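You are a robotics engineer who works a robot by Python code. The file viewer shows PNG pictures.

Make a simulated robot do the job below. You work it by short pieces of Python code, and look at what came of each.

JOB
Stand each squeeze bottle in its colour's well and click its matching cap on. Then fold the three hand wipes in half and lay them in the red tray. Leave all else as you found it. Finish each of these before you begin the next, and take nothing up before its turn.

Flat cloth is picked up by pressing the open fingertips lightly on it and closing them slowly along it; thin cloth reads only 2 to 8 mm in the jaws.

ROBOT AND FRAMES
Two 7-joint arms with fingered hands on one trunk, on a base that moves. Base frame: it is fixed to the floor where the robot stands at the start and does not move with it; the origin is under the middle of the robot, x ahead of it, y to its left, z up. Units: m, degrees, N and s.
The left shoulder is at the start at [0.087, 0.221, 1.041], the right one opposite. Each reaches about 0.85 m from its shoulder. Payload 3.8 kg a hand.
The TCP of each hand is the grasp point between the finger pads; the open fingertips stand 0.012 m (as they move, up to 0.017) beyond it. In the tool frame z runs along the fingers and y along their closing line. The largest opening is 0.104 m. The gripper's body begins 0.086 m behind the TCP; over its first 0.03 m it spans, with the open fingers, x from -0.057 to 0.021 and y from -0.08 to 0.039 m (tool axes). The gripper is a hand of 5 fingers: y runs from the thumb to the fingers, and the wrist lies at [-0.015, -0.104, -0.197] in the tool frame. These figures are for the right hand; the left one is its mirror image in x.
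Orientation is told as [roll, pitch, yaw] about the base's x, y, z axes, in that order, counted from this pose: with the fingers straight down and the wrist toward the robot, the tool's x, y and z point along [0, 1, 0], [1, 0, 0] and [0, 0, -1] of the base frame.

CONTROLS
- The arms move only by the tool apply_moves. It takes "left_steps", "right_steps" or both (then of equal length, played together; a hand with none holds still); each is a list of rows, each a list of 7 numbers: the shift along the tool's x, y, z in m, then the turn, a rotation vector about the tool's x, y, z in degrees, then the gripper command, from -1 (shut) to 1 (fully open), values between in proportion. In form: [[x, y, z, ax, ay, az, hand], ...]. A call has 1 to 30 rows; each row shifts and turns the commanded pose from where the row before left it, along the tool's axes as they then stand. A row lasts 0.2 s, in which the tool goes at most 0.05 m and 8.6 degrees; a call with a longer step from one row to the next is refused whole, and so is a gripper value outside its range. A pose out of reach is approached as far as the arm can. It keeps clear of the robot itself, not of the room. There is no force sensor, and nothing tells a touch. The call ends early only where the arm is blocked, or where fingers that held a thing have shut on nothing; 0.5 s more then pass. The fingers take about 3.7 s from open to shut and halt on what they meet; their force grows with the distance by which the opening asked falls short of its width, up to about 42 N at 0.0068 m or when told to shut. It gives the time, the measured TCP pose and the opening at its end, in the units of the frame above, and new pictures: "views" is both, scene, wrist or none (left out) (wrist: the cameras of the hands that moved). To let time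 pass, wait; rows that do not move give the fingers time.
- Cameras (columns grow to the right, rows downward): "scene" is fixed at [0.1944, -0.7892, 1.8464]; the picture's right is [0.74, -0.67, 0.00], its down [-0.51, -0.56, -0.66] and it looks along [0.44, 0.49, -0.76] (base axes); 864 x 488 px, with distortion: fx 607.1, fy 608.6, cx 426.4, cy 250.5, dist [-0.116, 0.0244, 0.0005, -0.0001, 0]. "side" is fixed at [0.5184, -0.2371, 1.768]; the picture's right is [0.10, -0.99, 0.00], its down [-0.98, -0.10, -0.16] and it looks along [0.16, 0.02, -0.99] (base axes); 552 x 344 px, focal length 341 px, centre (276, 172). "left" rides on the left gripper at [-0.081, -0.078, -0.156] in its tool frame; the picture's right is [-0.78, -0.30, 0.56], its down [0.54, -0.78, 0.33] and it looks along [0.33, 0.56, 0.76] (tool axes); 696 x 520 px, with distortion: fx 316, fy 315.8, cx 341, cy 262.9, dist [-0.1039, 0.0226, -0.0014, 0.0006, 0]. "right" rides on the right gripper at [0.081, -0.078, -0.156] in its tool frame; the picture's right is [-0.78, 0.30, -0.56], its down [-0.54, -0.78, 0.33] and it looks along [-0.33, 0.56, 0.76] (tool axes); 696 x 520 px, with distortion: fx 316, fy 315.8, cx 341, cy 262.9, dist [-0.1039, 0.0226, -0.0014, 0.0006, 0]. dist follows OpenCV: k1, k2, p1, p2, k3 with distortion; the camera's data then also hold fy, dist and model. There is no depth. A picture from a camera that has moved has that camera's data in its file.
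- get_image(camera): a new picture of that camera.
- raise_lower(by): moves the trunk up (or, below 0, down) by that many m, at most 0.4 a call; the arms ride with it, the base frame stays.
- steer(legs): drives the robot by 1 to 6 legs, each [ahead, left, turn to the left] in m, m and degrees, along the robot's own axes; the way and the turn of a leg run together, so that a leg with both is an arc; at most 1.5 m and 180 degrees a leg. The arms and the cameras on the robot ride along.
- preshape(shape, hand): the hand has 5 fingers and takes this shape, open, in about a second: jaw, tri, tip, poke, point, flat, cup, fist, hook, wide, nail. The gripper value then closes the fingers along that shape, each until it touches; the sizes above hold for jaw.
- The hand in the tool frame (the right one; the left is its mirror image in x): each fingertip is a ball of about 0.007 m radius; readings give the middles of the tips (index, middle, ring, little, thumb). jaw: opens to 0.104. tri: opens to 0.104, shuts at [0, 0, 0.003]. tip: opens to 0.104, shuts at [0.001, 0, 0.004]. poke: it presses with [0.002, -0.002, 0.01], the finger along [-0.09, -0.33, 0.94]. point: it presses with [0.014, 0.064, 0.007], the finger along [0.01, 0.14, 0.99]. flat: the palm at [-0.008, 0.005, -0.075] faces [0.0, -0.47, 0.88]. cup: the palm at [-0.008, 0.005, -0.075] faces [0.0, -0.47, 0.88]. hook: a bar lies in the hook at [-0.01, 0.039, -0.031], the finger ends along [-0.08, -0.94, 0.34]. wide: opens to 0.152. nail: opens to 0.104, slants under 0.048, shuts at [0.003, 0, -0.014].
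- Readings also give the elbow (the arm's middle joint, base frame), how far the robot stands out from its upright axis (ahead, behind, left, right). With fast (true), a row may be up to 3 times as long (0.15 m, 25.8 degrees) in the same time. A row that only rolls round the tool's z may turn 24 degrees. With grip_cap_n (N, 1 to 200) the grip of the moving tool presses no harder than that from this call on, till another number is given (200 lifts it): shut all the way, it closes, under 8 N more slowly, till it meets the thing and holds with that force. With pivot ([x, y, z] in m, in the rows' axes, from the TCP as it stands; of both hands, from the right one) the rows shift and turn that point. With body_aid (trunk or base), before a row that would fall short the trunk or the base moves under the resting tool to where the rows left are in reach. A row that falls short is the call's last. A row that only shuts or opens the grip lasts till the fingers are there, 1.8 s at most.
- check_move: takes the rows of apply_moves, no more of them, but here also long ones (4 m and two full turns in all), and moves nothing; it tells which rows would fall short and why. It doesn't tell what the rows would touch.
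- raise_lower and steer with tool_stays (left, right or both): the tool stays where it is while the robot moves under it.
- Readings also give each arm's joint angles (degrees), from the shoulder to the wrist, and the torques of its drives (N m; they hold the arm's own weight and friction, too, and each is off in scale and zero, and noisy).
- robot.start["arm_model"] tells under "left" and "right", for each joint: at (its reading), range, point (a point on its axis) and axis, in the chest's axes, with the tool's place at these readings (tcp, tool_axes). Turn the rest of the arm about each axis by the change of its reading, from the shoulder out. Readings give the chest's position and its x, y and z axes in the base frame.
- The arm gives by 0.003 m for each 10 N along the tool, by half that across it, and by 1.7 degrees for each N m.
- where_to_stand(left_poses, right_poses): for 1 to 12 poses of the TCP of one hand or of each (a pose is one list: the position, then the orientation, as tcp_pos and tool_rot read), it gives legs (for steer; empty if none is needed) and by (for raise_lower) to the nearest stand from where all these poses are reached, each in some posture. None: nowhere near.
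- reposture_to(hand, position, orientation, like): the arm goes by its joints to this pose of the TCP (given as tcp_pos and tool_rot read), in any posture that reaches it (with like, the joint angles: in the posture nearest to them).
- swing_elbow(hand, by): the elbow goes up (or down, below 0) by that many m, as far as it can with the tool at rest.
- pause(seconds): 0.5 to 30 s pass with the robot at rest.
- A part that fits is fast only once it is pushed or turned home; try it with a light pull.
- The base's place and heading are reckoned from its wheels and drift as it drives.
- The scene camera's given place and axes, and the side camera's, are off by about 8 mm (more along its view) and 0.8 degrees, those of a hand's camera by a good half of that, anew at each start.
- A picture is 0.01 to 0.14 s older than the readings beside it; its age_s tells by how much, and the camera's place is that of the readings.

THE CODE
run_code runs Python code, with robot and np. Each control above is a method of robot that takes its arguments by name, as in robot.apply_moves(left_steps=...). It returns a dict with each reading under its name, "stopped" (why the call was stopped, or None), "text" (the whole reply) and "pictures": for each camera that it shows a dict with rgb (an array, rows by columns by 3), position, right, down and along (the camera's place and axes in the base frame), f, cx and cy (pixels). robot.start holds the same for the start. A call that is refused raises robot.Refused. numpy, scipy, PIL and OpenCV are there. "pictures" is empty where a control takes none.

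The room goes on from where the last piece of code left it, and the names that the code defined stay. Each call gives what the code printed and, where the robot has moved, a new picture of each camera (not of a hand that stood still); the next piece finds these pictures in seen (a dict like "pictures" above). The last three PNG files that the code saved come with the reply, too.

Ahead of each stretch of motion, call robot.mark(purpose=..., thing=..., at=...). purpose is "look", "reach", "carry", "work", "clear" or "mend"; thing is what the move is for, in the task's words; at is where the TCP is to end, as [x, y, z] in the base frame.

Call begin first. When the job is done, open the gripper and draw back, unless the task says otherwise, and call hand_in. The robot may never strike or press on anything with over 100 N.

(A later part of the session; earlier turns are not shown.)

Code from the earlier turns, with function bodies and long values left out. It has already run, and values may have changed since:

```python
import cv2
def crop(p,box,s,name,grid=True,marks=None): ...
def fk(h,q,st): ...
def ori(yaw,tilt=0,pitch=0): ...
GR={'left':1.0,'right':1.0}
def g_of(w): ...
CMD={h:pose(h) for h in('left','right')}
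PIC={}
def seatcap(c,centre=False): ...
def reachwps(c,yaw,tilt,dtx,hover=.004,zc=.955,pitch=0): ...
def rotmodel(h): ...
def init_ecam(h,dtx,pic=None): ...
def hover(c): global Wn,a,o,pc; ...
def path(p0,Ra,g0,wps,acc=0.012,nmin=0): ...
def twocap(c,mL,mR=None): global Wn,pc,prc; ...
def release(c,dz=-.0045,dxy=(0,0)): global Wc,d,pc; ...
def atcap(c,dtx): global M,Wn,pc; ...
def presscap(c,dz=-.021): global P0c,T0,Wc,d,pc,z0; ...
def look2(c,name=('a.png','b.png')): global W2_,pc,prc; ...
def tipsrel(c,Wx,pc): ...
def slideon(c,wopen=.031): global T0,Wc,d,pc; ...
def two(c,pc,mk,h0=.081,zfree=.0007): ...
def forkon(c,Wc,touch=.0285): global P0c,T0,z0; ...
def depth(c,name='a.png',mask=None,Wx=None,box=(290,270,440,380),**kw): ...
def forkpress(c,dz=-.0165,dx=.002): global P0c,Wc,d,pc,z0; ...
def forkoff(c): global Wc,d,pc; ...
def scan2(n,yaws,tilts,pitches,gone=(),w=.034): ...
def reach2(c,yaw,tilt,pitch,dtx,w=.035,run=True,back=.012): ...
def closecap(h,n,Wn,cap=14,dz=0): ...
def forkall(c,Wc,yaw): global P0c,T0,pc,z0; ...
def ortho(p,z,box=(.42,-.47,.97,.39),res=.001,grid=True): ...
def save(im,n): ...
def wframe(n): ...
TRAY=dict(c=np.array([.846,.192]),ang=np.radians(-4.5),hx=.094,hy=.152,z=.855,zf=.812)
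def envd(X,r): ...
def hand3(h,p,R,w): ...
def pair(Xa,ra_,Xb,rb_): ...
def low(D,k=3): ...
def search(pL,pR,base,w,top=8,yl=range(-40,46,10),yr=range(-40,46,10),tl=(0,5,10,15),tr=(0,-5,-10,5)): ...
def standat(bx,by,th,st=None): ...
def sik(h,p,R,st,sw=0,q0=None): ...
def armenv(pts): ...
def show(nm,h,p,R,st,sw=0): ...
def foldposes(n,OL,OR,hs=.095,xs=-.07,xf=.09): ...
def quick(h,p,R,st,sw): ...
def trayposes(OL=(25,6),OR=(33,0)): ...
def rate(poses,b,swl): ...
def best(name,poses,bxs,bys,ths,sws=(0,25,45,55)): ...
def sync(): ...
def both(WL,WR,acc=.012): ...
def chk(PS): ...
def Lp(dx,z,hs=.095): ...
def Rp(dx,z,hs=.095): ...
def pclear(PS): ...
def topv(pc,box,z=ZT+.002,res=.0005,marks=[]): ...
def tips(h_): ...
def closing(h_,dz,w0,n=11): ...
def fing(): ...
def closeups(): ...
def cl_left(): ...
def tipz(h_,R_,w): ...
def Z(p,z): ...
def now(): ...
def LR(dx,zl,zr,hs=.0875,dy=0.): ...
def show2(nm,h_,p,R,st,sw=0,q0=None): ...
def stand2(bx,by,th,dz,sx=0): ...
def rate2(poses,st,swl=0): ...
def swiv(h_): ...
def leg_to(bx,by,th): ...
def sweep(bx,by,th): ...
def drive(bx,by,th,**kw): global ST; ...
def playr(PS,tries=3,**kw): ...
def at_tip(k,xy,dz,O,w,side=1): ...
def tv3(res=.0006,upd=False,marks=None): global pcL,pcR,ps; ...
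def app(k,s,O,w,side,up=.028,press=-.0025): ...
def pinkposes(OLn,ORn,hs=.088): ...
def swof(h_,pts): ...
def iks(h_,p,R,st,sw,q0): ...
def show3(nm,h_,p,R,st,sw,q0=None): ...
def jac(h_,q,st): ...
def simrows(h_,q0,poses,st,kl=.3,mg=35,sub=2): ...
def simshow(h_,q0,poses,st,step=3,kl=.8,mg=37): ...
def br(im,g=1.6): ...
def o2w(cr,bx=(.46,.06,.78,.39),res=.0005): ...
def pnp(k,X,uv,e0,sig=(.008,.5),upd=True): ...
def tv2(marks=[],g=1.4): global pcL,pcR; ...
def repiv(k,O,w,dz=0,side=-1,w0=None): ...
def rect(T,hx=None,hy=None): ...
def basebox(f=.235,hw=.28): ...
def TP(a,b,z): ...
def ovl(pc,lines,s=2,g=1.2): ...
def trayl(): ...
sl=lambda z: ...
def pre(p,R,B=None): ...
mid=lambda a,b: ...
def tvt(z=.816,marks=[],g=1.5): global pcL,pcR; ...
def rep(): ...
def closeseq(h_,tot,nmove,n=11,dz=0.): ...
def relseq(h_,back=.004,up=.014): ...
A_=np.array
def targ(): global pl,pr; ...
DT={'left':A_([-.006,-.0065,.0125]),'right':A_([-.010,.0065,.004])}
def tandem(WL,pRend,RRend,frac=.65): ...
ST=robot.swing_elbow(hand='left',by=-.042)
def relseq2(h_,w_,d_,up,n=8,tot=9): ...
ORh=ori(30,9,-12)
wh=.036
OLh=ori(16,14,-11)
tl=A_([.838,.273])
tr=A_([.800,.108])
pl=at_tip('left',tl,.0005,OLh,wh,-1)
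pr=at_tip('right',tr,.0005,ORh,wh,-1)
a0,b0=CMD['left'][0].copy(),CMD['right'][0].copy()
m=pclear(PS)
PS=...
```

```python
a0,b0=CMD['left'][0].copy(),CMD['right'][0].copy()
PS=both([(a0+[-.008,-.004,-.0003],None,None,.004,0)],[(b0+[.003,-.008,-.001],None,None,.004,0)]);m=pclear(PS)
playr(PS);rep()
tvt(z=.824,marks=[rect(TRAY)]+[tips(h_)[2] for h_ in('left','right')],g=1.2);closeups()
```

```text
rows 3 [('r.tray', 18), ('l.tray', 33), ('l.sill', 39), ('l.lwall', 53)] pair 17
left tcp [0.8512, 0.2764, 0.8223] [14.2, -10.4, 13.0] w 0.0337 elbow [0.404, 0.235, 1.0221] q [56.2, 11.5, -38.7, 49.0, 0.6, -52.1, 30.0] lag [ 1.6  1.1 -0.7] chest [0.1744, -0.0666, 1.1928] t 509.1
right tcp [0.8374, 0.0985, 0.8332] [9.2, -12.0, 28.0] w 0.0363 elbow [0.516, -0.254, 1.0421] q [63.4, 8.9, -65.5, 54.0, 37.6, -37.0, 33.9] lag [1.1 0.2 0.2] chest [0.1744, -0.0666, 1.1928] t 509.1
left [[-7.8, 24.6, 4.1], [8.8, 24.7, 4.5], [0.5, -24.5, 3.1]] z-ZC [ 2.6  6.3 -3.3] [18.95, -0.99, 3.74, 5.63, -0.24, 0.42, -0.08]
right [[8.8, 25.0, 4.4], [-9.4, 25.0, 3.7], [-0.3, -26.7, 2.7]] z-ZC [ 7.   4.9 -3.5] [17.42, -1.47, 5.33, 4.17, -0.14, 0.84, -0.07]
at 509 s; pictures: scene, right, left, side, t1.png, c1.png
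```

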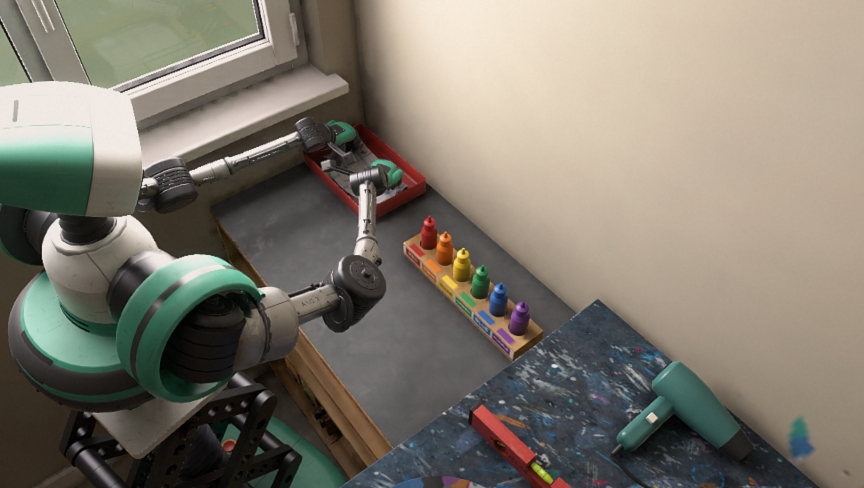

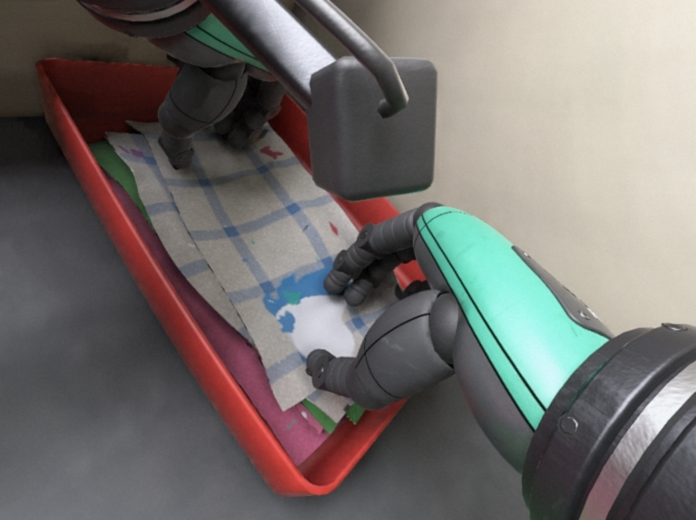

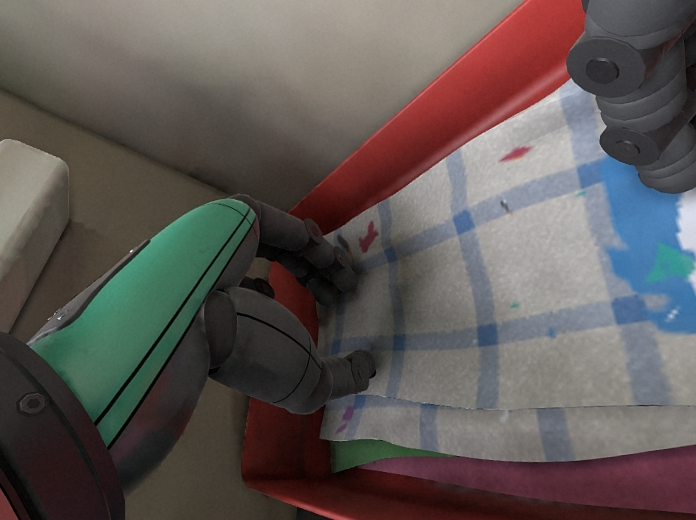

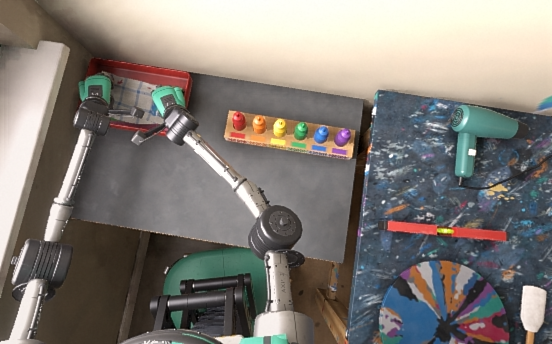

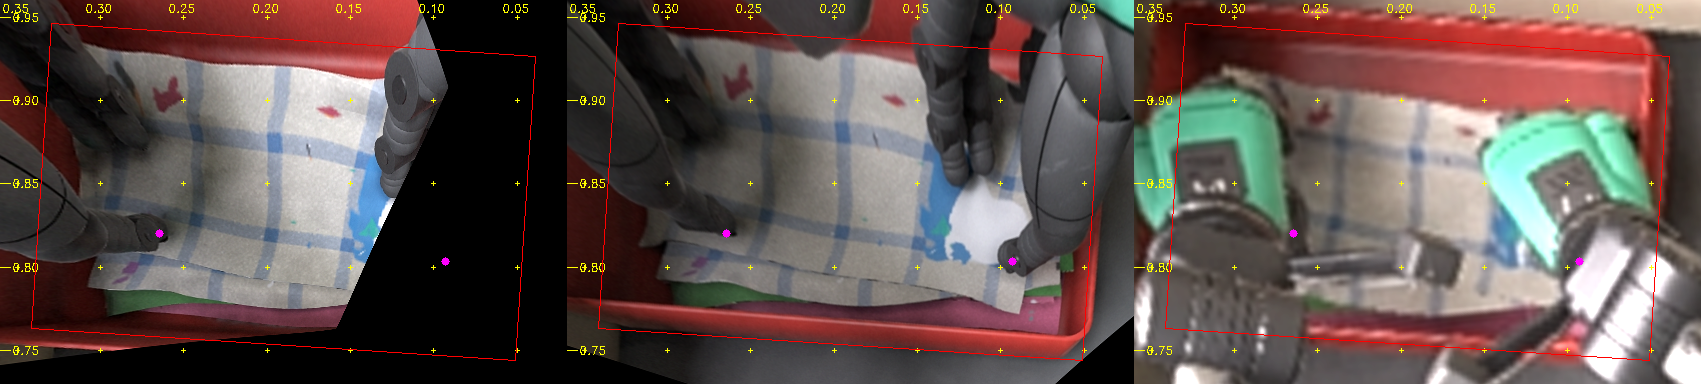

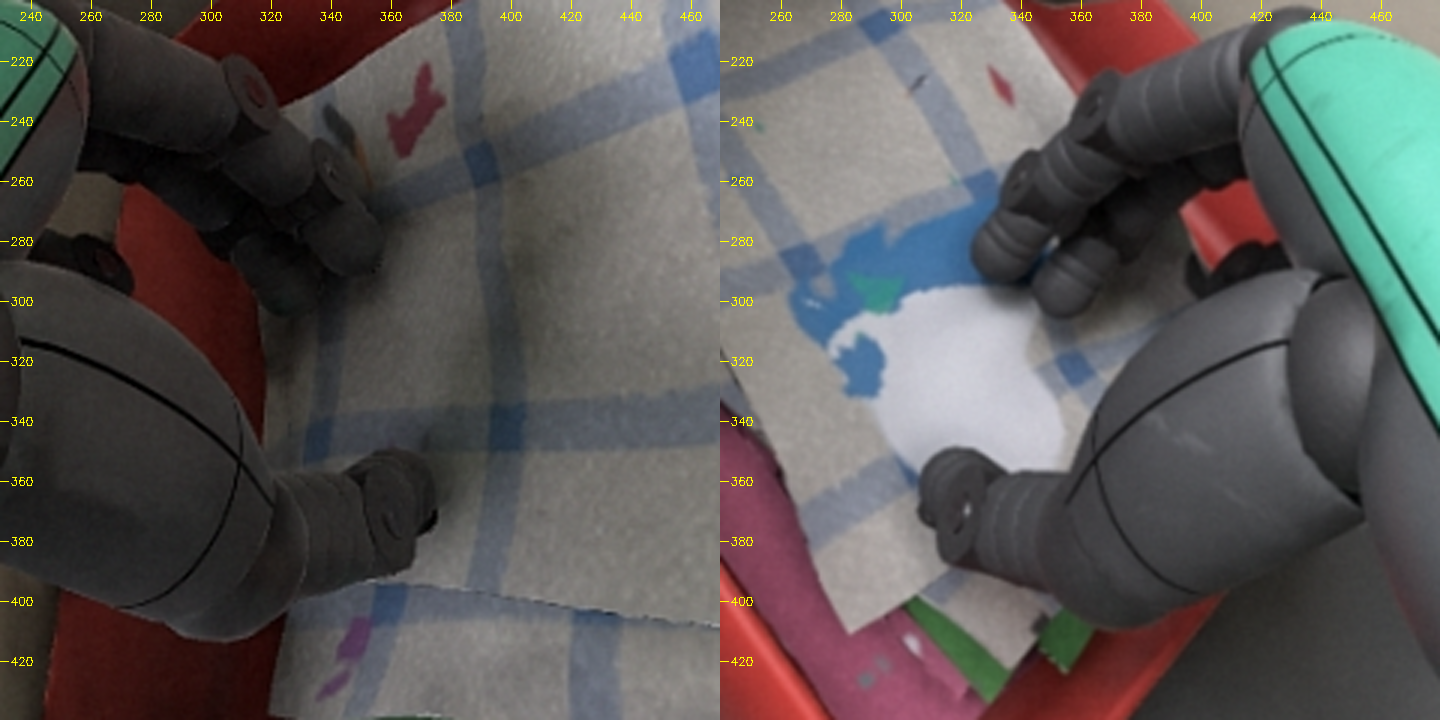

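```python
cl,cr=CMD['left'][0],CMD['right'][0]
WL=[(cl+[0,0,.022],None,g_of(.046),.012,.012),(A_([.858,.245,.892]),ori(14,12,-6),None,.028,0)]
WR=[(cr+[0,0,.022],None,g_of(.046),.012,.012),(A_([.846,.055,.902]),ori(30,9,-6),None,.028,0)]
PS=both(WL,WR);m=pclear(PS)
QL=simshow('left',A_(ST['left_joint angles']),PS['left'],ST,2,kl=.55,mg=30)
if m>.006:
    robot.mark(purpose='clear',thing='white hand wipe',at=[float(x) for x in WL[-1][0]+DT['left']])
    playr(PS);print(swiv('left'),ST['left_width'],ST['right_width'])
    tvt(z=.824,marks=[rect(TRAY)],g=1.2)
```

```text
rows 6 [('l.sill', 17), ('r.tray', 21), ('l.tray', 34), ('l.wall', 55)] pair 19
    0 [0.85 0.28 0.83] [ 55  14 -38  54   1 -54  30] sw -52 err 0 elbow [0.4  0.25 1.02] [('sill', 17)]
    2 [0.85 0.27 0.85] [ 56  14 -37  56   3 -58  28] sw -52 err 0 elbow [0.4  0.25 1.02] [('sill', 16)]
    4 [0.86 0.25 0.89] [ 60  11 -37  55   7 -64  25] sw -54 err 0 elbow [0.42 0.24 1.04] [('sill', 29)]
    5 [0.86 0.24 0.89] [ 61  11 -36  54   8 -65  24] sw -54 err 0 elbow [0.42 0.24 1.04] [('sill', 32)]
left tcp [0.8595, 0.2462, 0.89] [12.1, -6.0, 12.8] w 0.0444 elbow [0.4251, 0.2261, 1.049] q [62.5, 8.8, -36.3, 51.0, 6.5, -63.4, 23.9] lag [ 1.5  1.2 -2. ] chest [0.1745, -0.0664, 1.1927] t 510.9
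right tcp [0.8476, 0.0553, 0.902] [8.8, -5.9, 28.9] w 0.0451 elbow [0.5331, -0.2821, 1.072] q [69.1, 14.9, -61.3, 60.3, 49.3, -51.1, 25.2] lag [1.6 0.3 0. ] chest [0.1745, -0.0664, 1.1927] t 510.9
(-55.0, [('sill', 41), ('lwall', 93)]) 0.0444 0.0451
at 511 s; pictures: scene, right, left, side, t1.png
```

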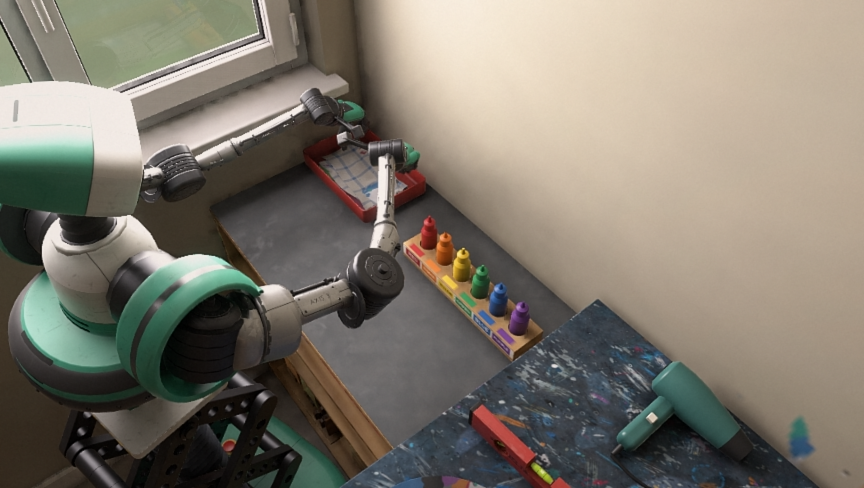

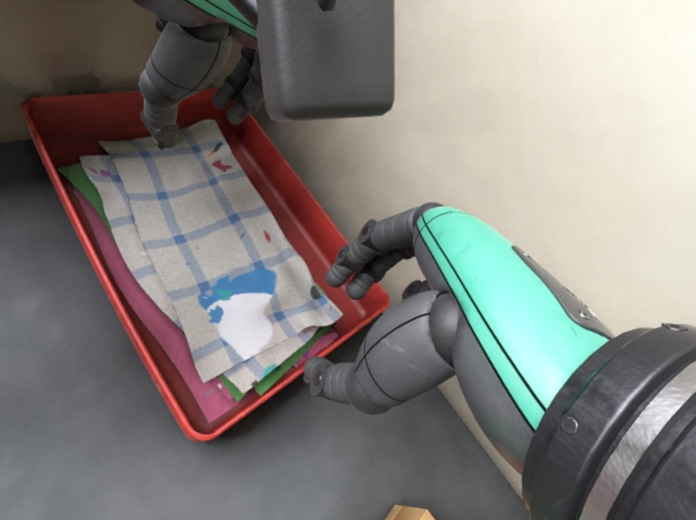

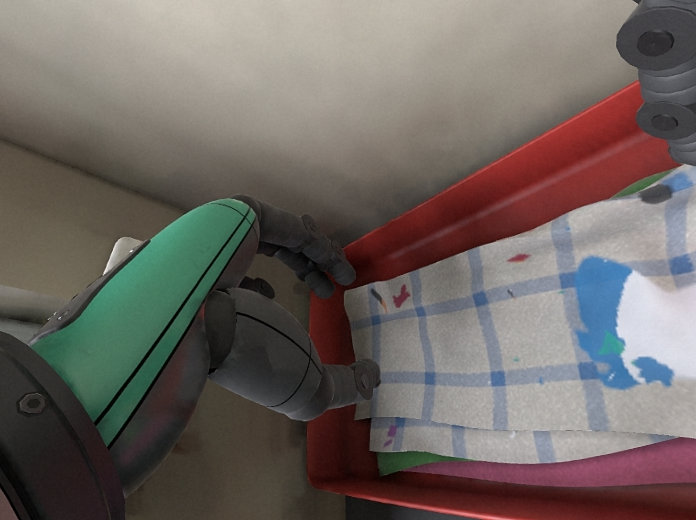

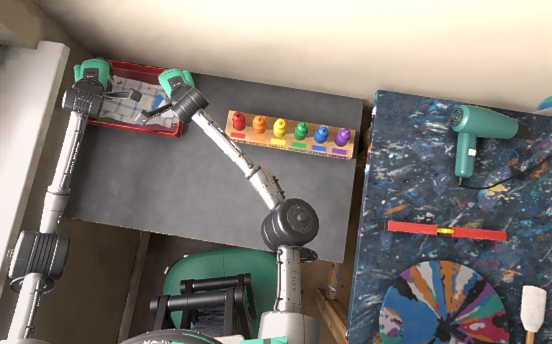

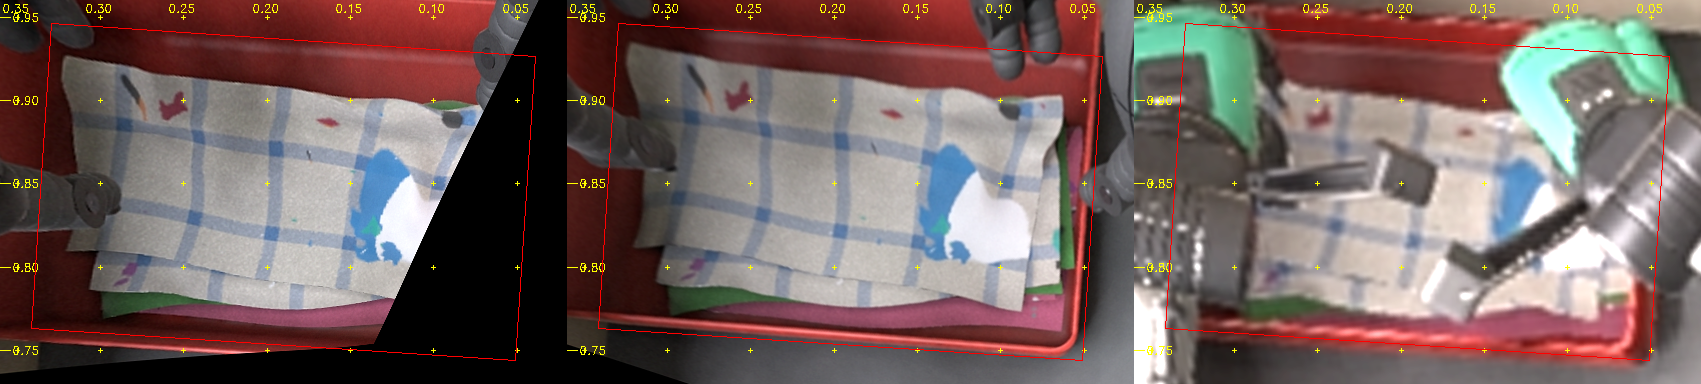

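```python
x_,y_,t_=ST['robot x, y, heading'];BF=(x_-.24*np.cos(np.radians(t_)),y_-.24*np.sin(np.radians(t_)),t_);m=sweep(*BF);print(BF)
```

```text
left [0.628 0.195 0.889] elbow [0.188 0.181 1.049]
right [0.617 0.004 0.899] elbow [ 0.297 -0.327  1.072]
[('l.sill', 30), ('r.tray', 36), ('l.tray', 36), ('larm.sill', 41)]
(np.float64(-0.05351023935813884), np.float64(-0.12060527196621777), 11.1)
at 511 s; pictures: none, as the robot has not moved
```

```python
BF=(x_-.155*np.cos(np.radians(t_)),y_-.155*np.sin(np.radians(t_)),t_)
robot.mark(purpose='clear',thing='red tray',at=[0.63,0.15,0.93])
drive(*BF)
cl,cr=CMD['left'][0],CMD['right'][0]
PS=both([(cl+[-.07,-.06,.035],ori(5,4,-8),1.,.012,0)],[(cr+[-.07,-.11,.035],ori(24,6,-8),1.,.014,0)]);m=pclear(PS)
QL=simshow('left',A_(ST['left_joint angles']),PS['left'],ST,4,kl=.55,mg=30)
ce=min(min(armenv(fk('left',q_,ST)[2]).values()) for q_ in QL);print(ce)
if m>.012 and ce>.02:
    playr(PS);print(swiv('left'),ST['left_width'],ST['right_width'])
F={cam:robot.get_image(camera=cam)['pictures'][cam] for cam in('scene','side','left','right')}
save(crop(F['scene'],(280,110,560,370),4,'a.png',grid=False),'a.png');save(crop(F['side'],(60,45,370,180),5,'b.png',grid=False),'b.png')
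```

```text
leg [-0.155  0.     0.   ]
None [0.0236, -0.1038, 11.2]
left tcp [0.7055, 0.216, 0.8887] [12.0, -5.8, 12.7] w 0.0444 elbow [0.266, 0.1969, 1.0461] q [61.9, 9.3, -36.3, 52.6, 6.5, -64.2, 24.1] lag [0. 0. 0.] chest [0.0244, -0.0951, 1.1933] t 512.9
right tcp [0.6928, 0.0261, 0.9002] [9.0, -5.8, 28.9] w 0.0451 elbow [0.375, -0.316, 1.0701] q [68.7, 15.5, -61.3, 61.9, 48.8, -51.3, 26.1] lag [0. 0. 0.] chest [0.0244, -0.0951, 1.1933] t 512.9
rows 11 [('l.tray', 47), ('r.tray', 56), ('l.sill', 68), ('r.bottles', 91)] pair 29
    0 [0.7  0.21 0.89] [ 60  11 -36  58   8 -66  24] sw -55 err 0 elbow [0.26 0.21 1.04] [('sill', 64)]
    4 [0.67 0.19 0.9 ] [ 54  15 -34  73  11 -70  23] sw -55 err 0 elbow [0.24 0.23 1.01] [('sill', 46)]
    8 [0.65 0.17 0.92] [ 49  18 -32  84  15 -73  23] sw -55 err 0 elbow [0.22 0.24 1.  ] [('sill', 35)]
    10 [0.64 0.16 0.92] [ 47  19 -32  89  16 -74  23] sw -56 err 0 elbow [0.21 0.24 0.99] [('sill', 32)]
0.03219782641036638
left tcp [0.6336, 0.1554, 0.9258] [4.4, -8.0, 4.6] w 0.0962 elbow [0.211, 0.2329, 0.9939] q [47.6, 18.0, -32.2, 87.5, 14.4, -75.0, 22.9] lag [-1.9 -0.6  2.1] chest [0.0242, -0.0956, 1.193] t 516.3
right tcp [0.6207, -0.085, 0.9363] [6.1, -8.0, 23.4] w 0.0988 elbow [0.336, -0.4499, 1.0641] q [59.8, 42.0, -58.0, 101.8, 41.3, -61.6, 43.6] lag [-2.1 -1.1  1.1] chest [0.0242, -0.0956, 1.193] t 516.3
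(-56.1, [('sill', 38), ('lwall', 93)]) 0.0962 0.0988
at 518 s; pictures: scene, right, left, side, a.png, b.png
```

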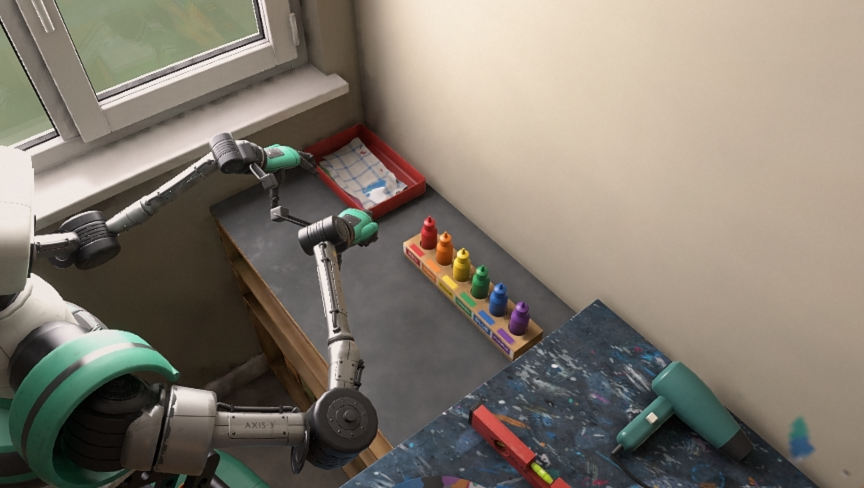

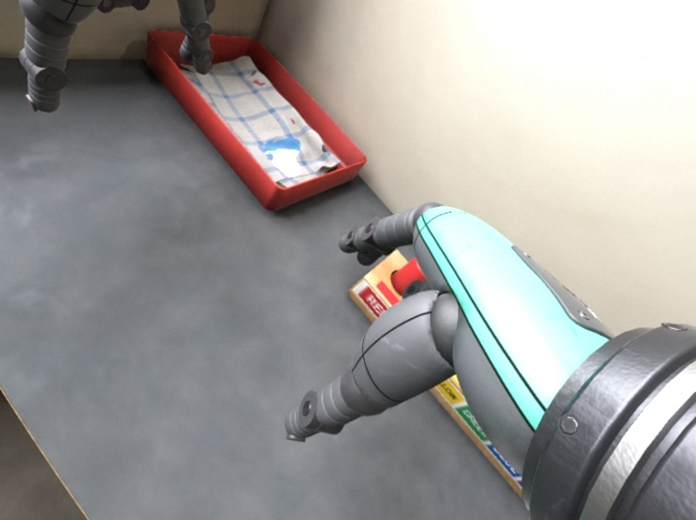

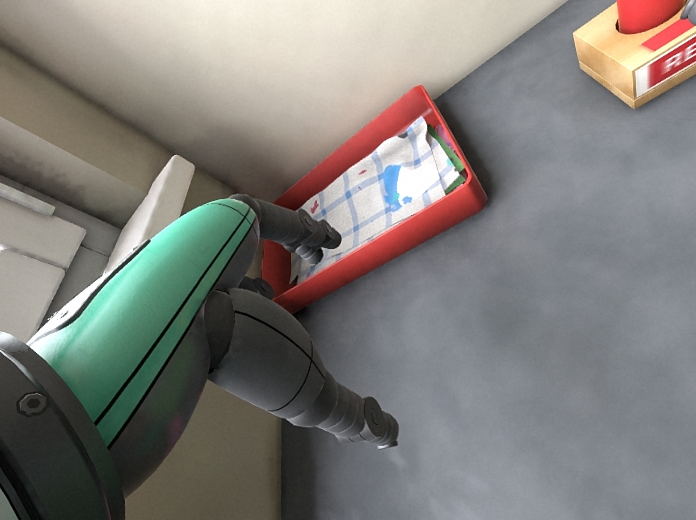

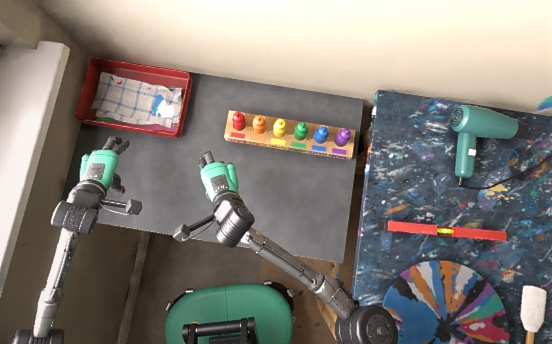

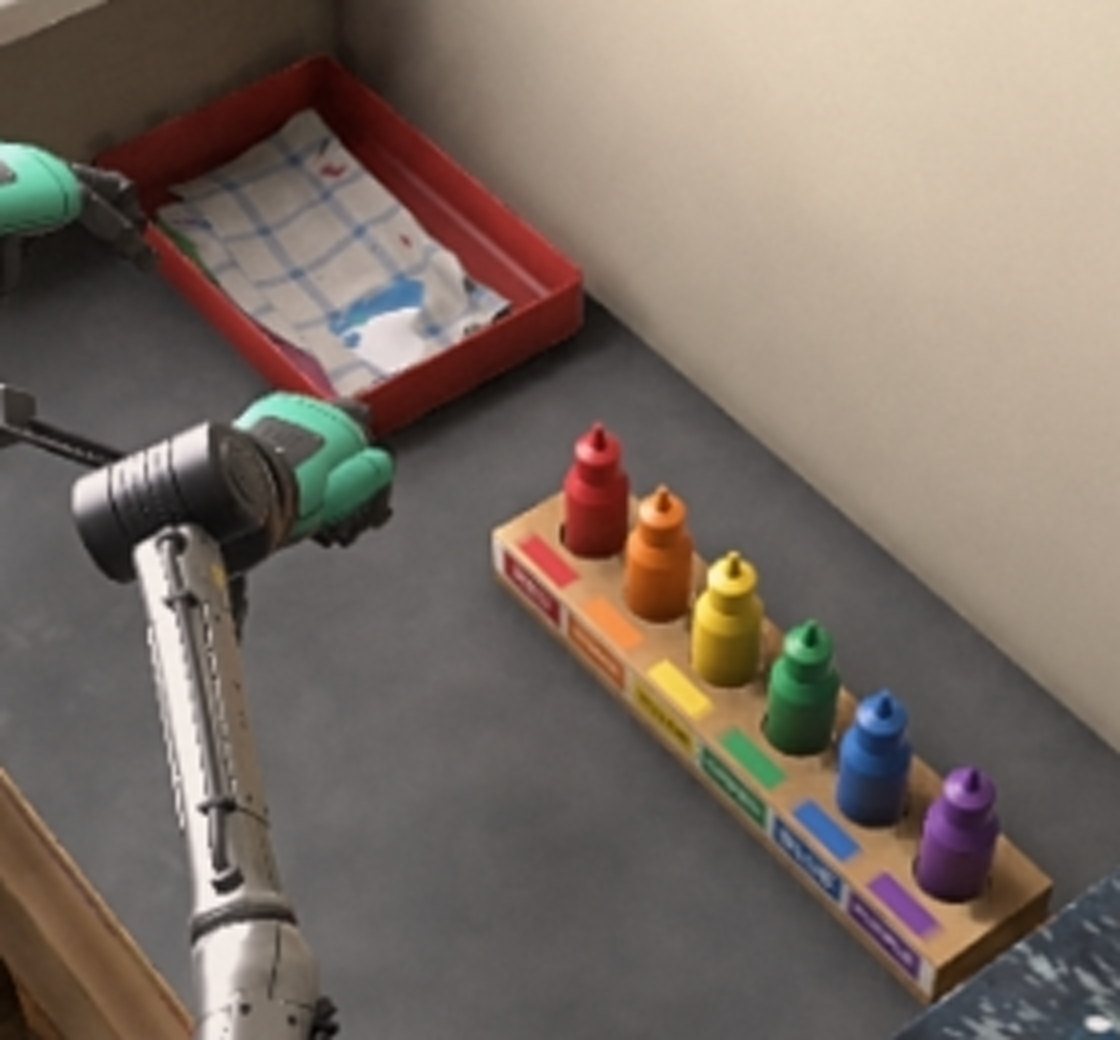

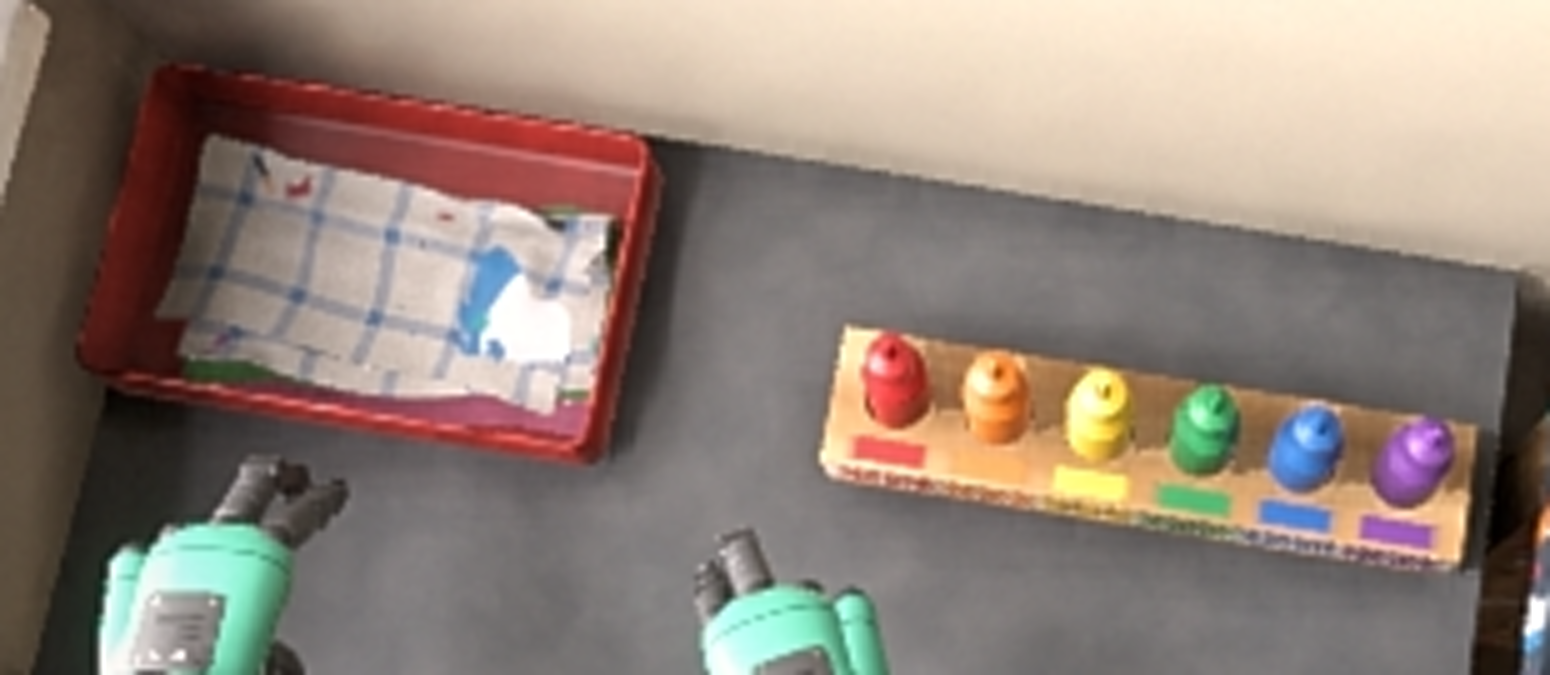

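```python
S0=robot.start['pictures']
save(np.vstack([np.hstack([S0['scene']['rgb'],F['scene']['rgb']]),cv2.resize(np.hstack([S0['side']['rgb'],F['side']['rgb']]),(1728,538),interpolation=cv2.INTER_CUBIC)]),'a.png')
```

```text
at 518 s; pictures: a.png
```

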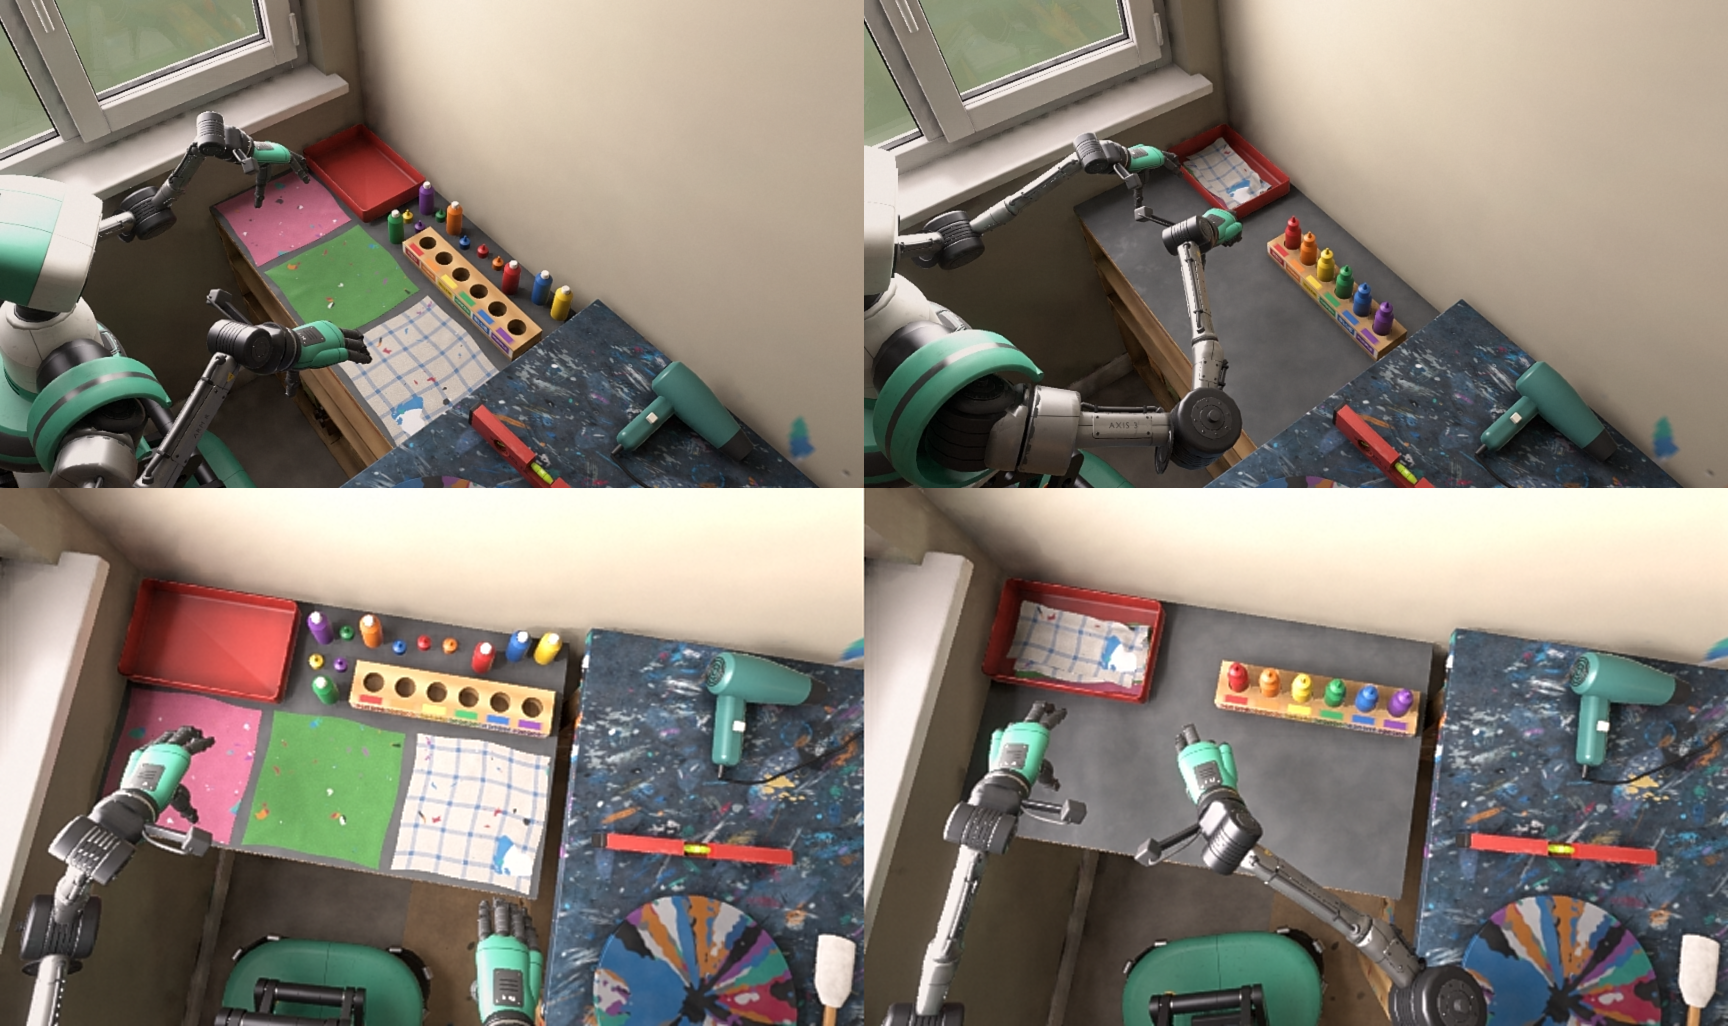

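Request:
hand_in()

```text
Handed in.
```

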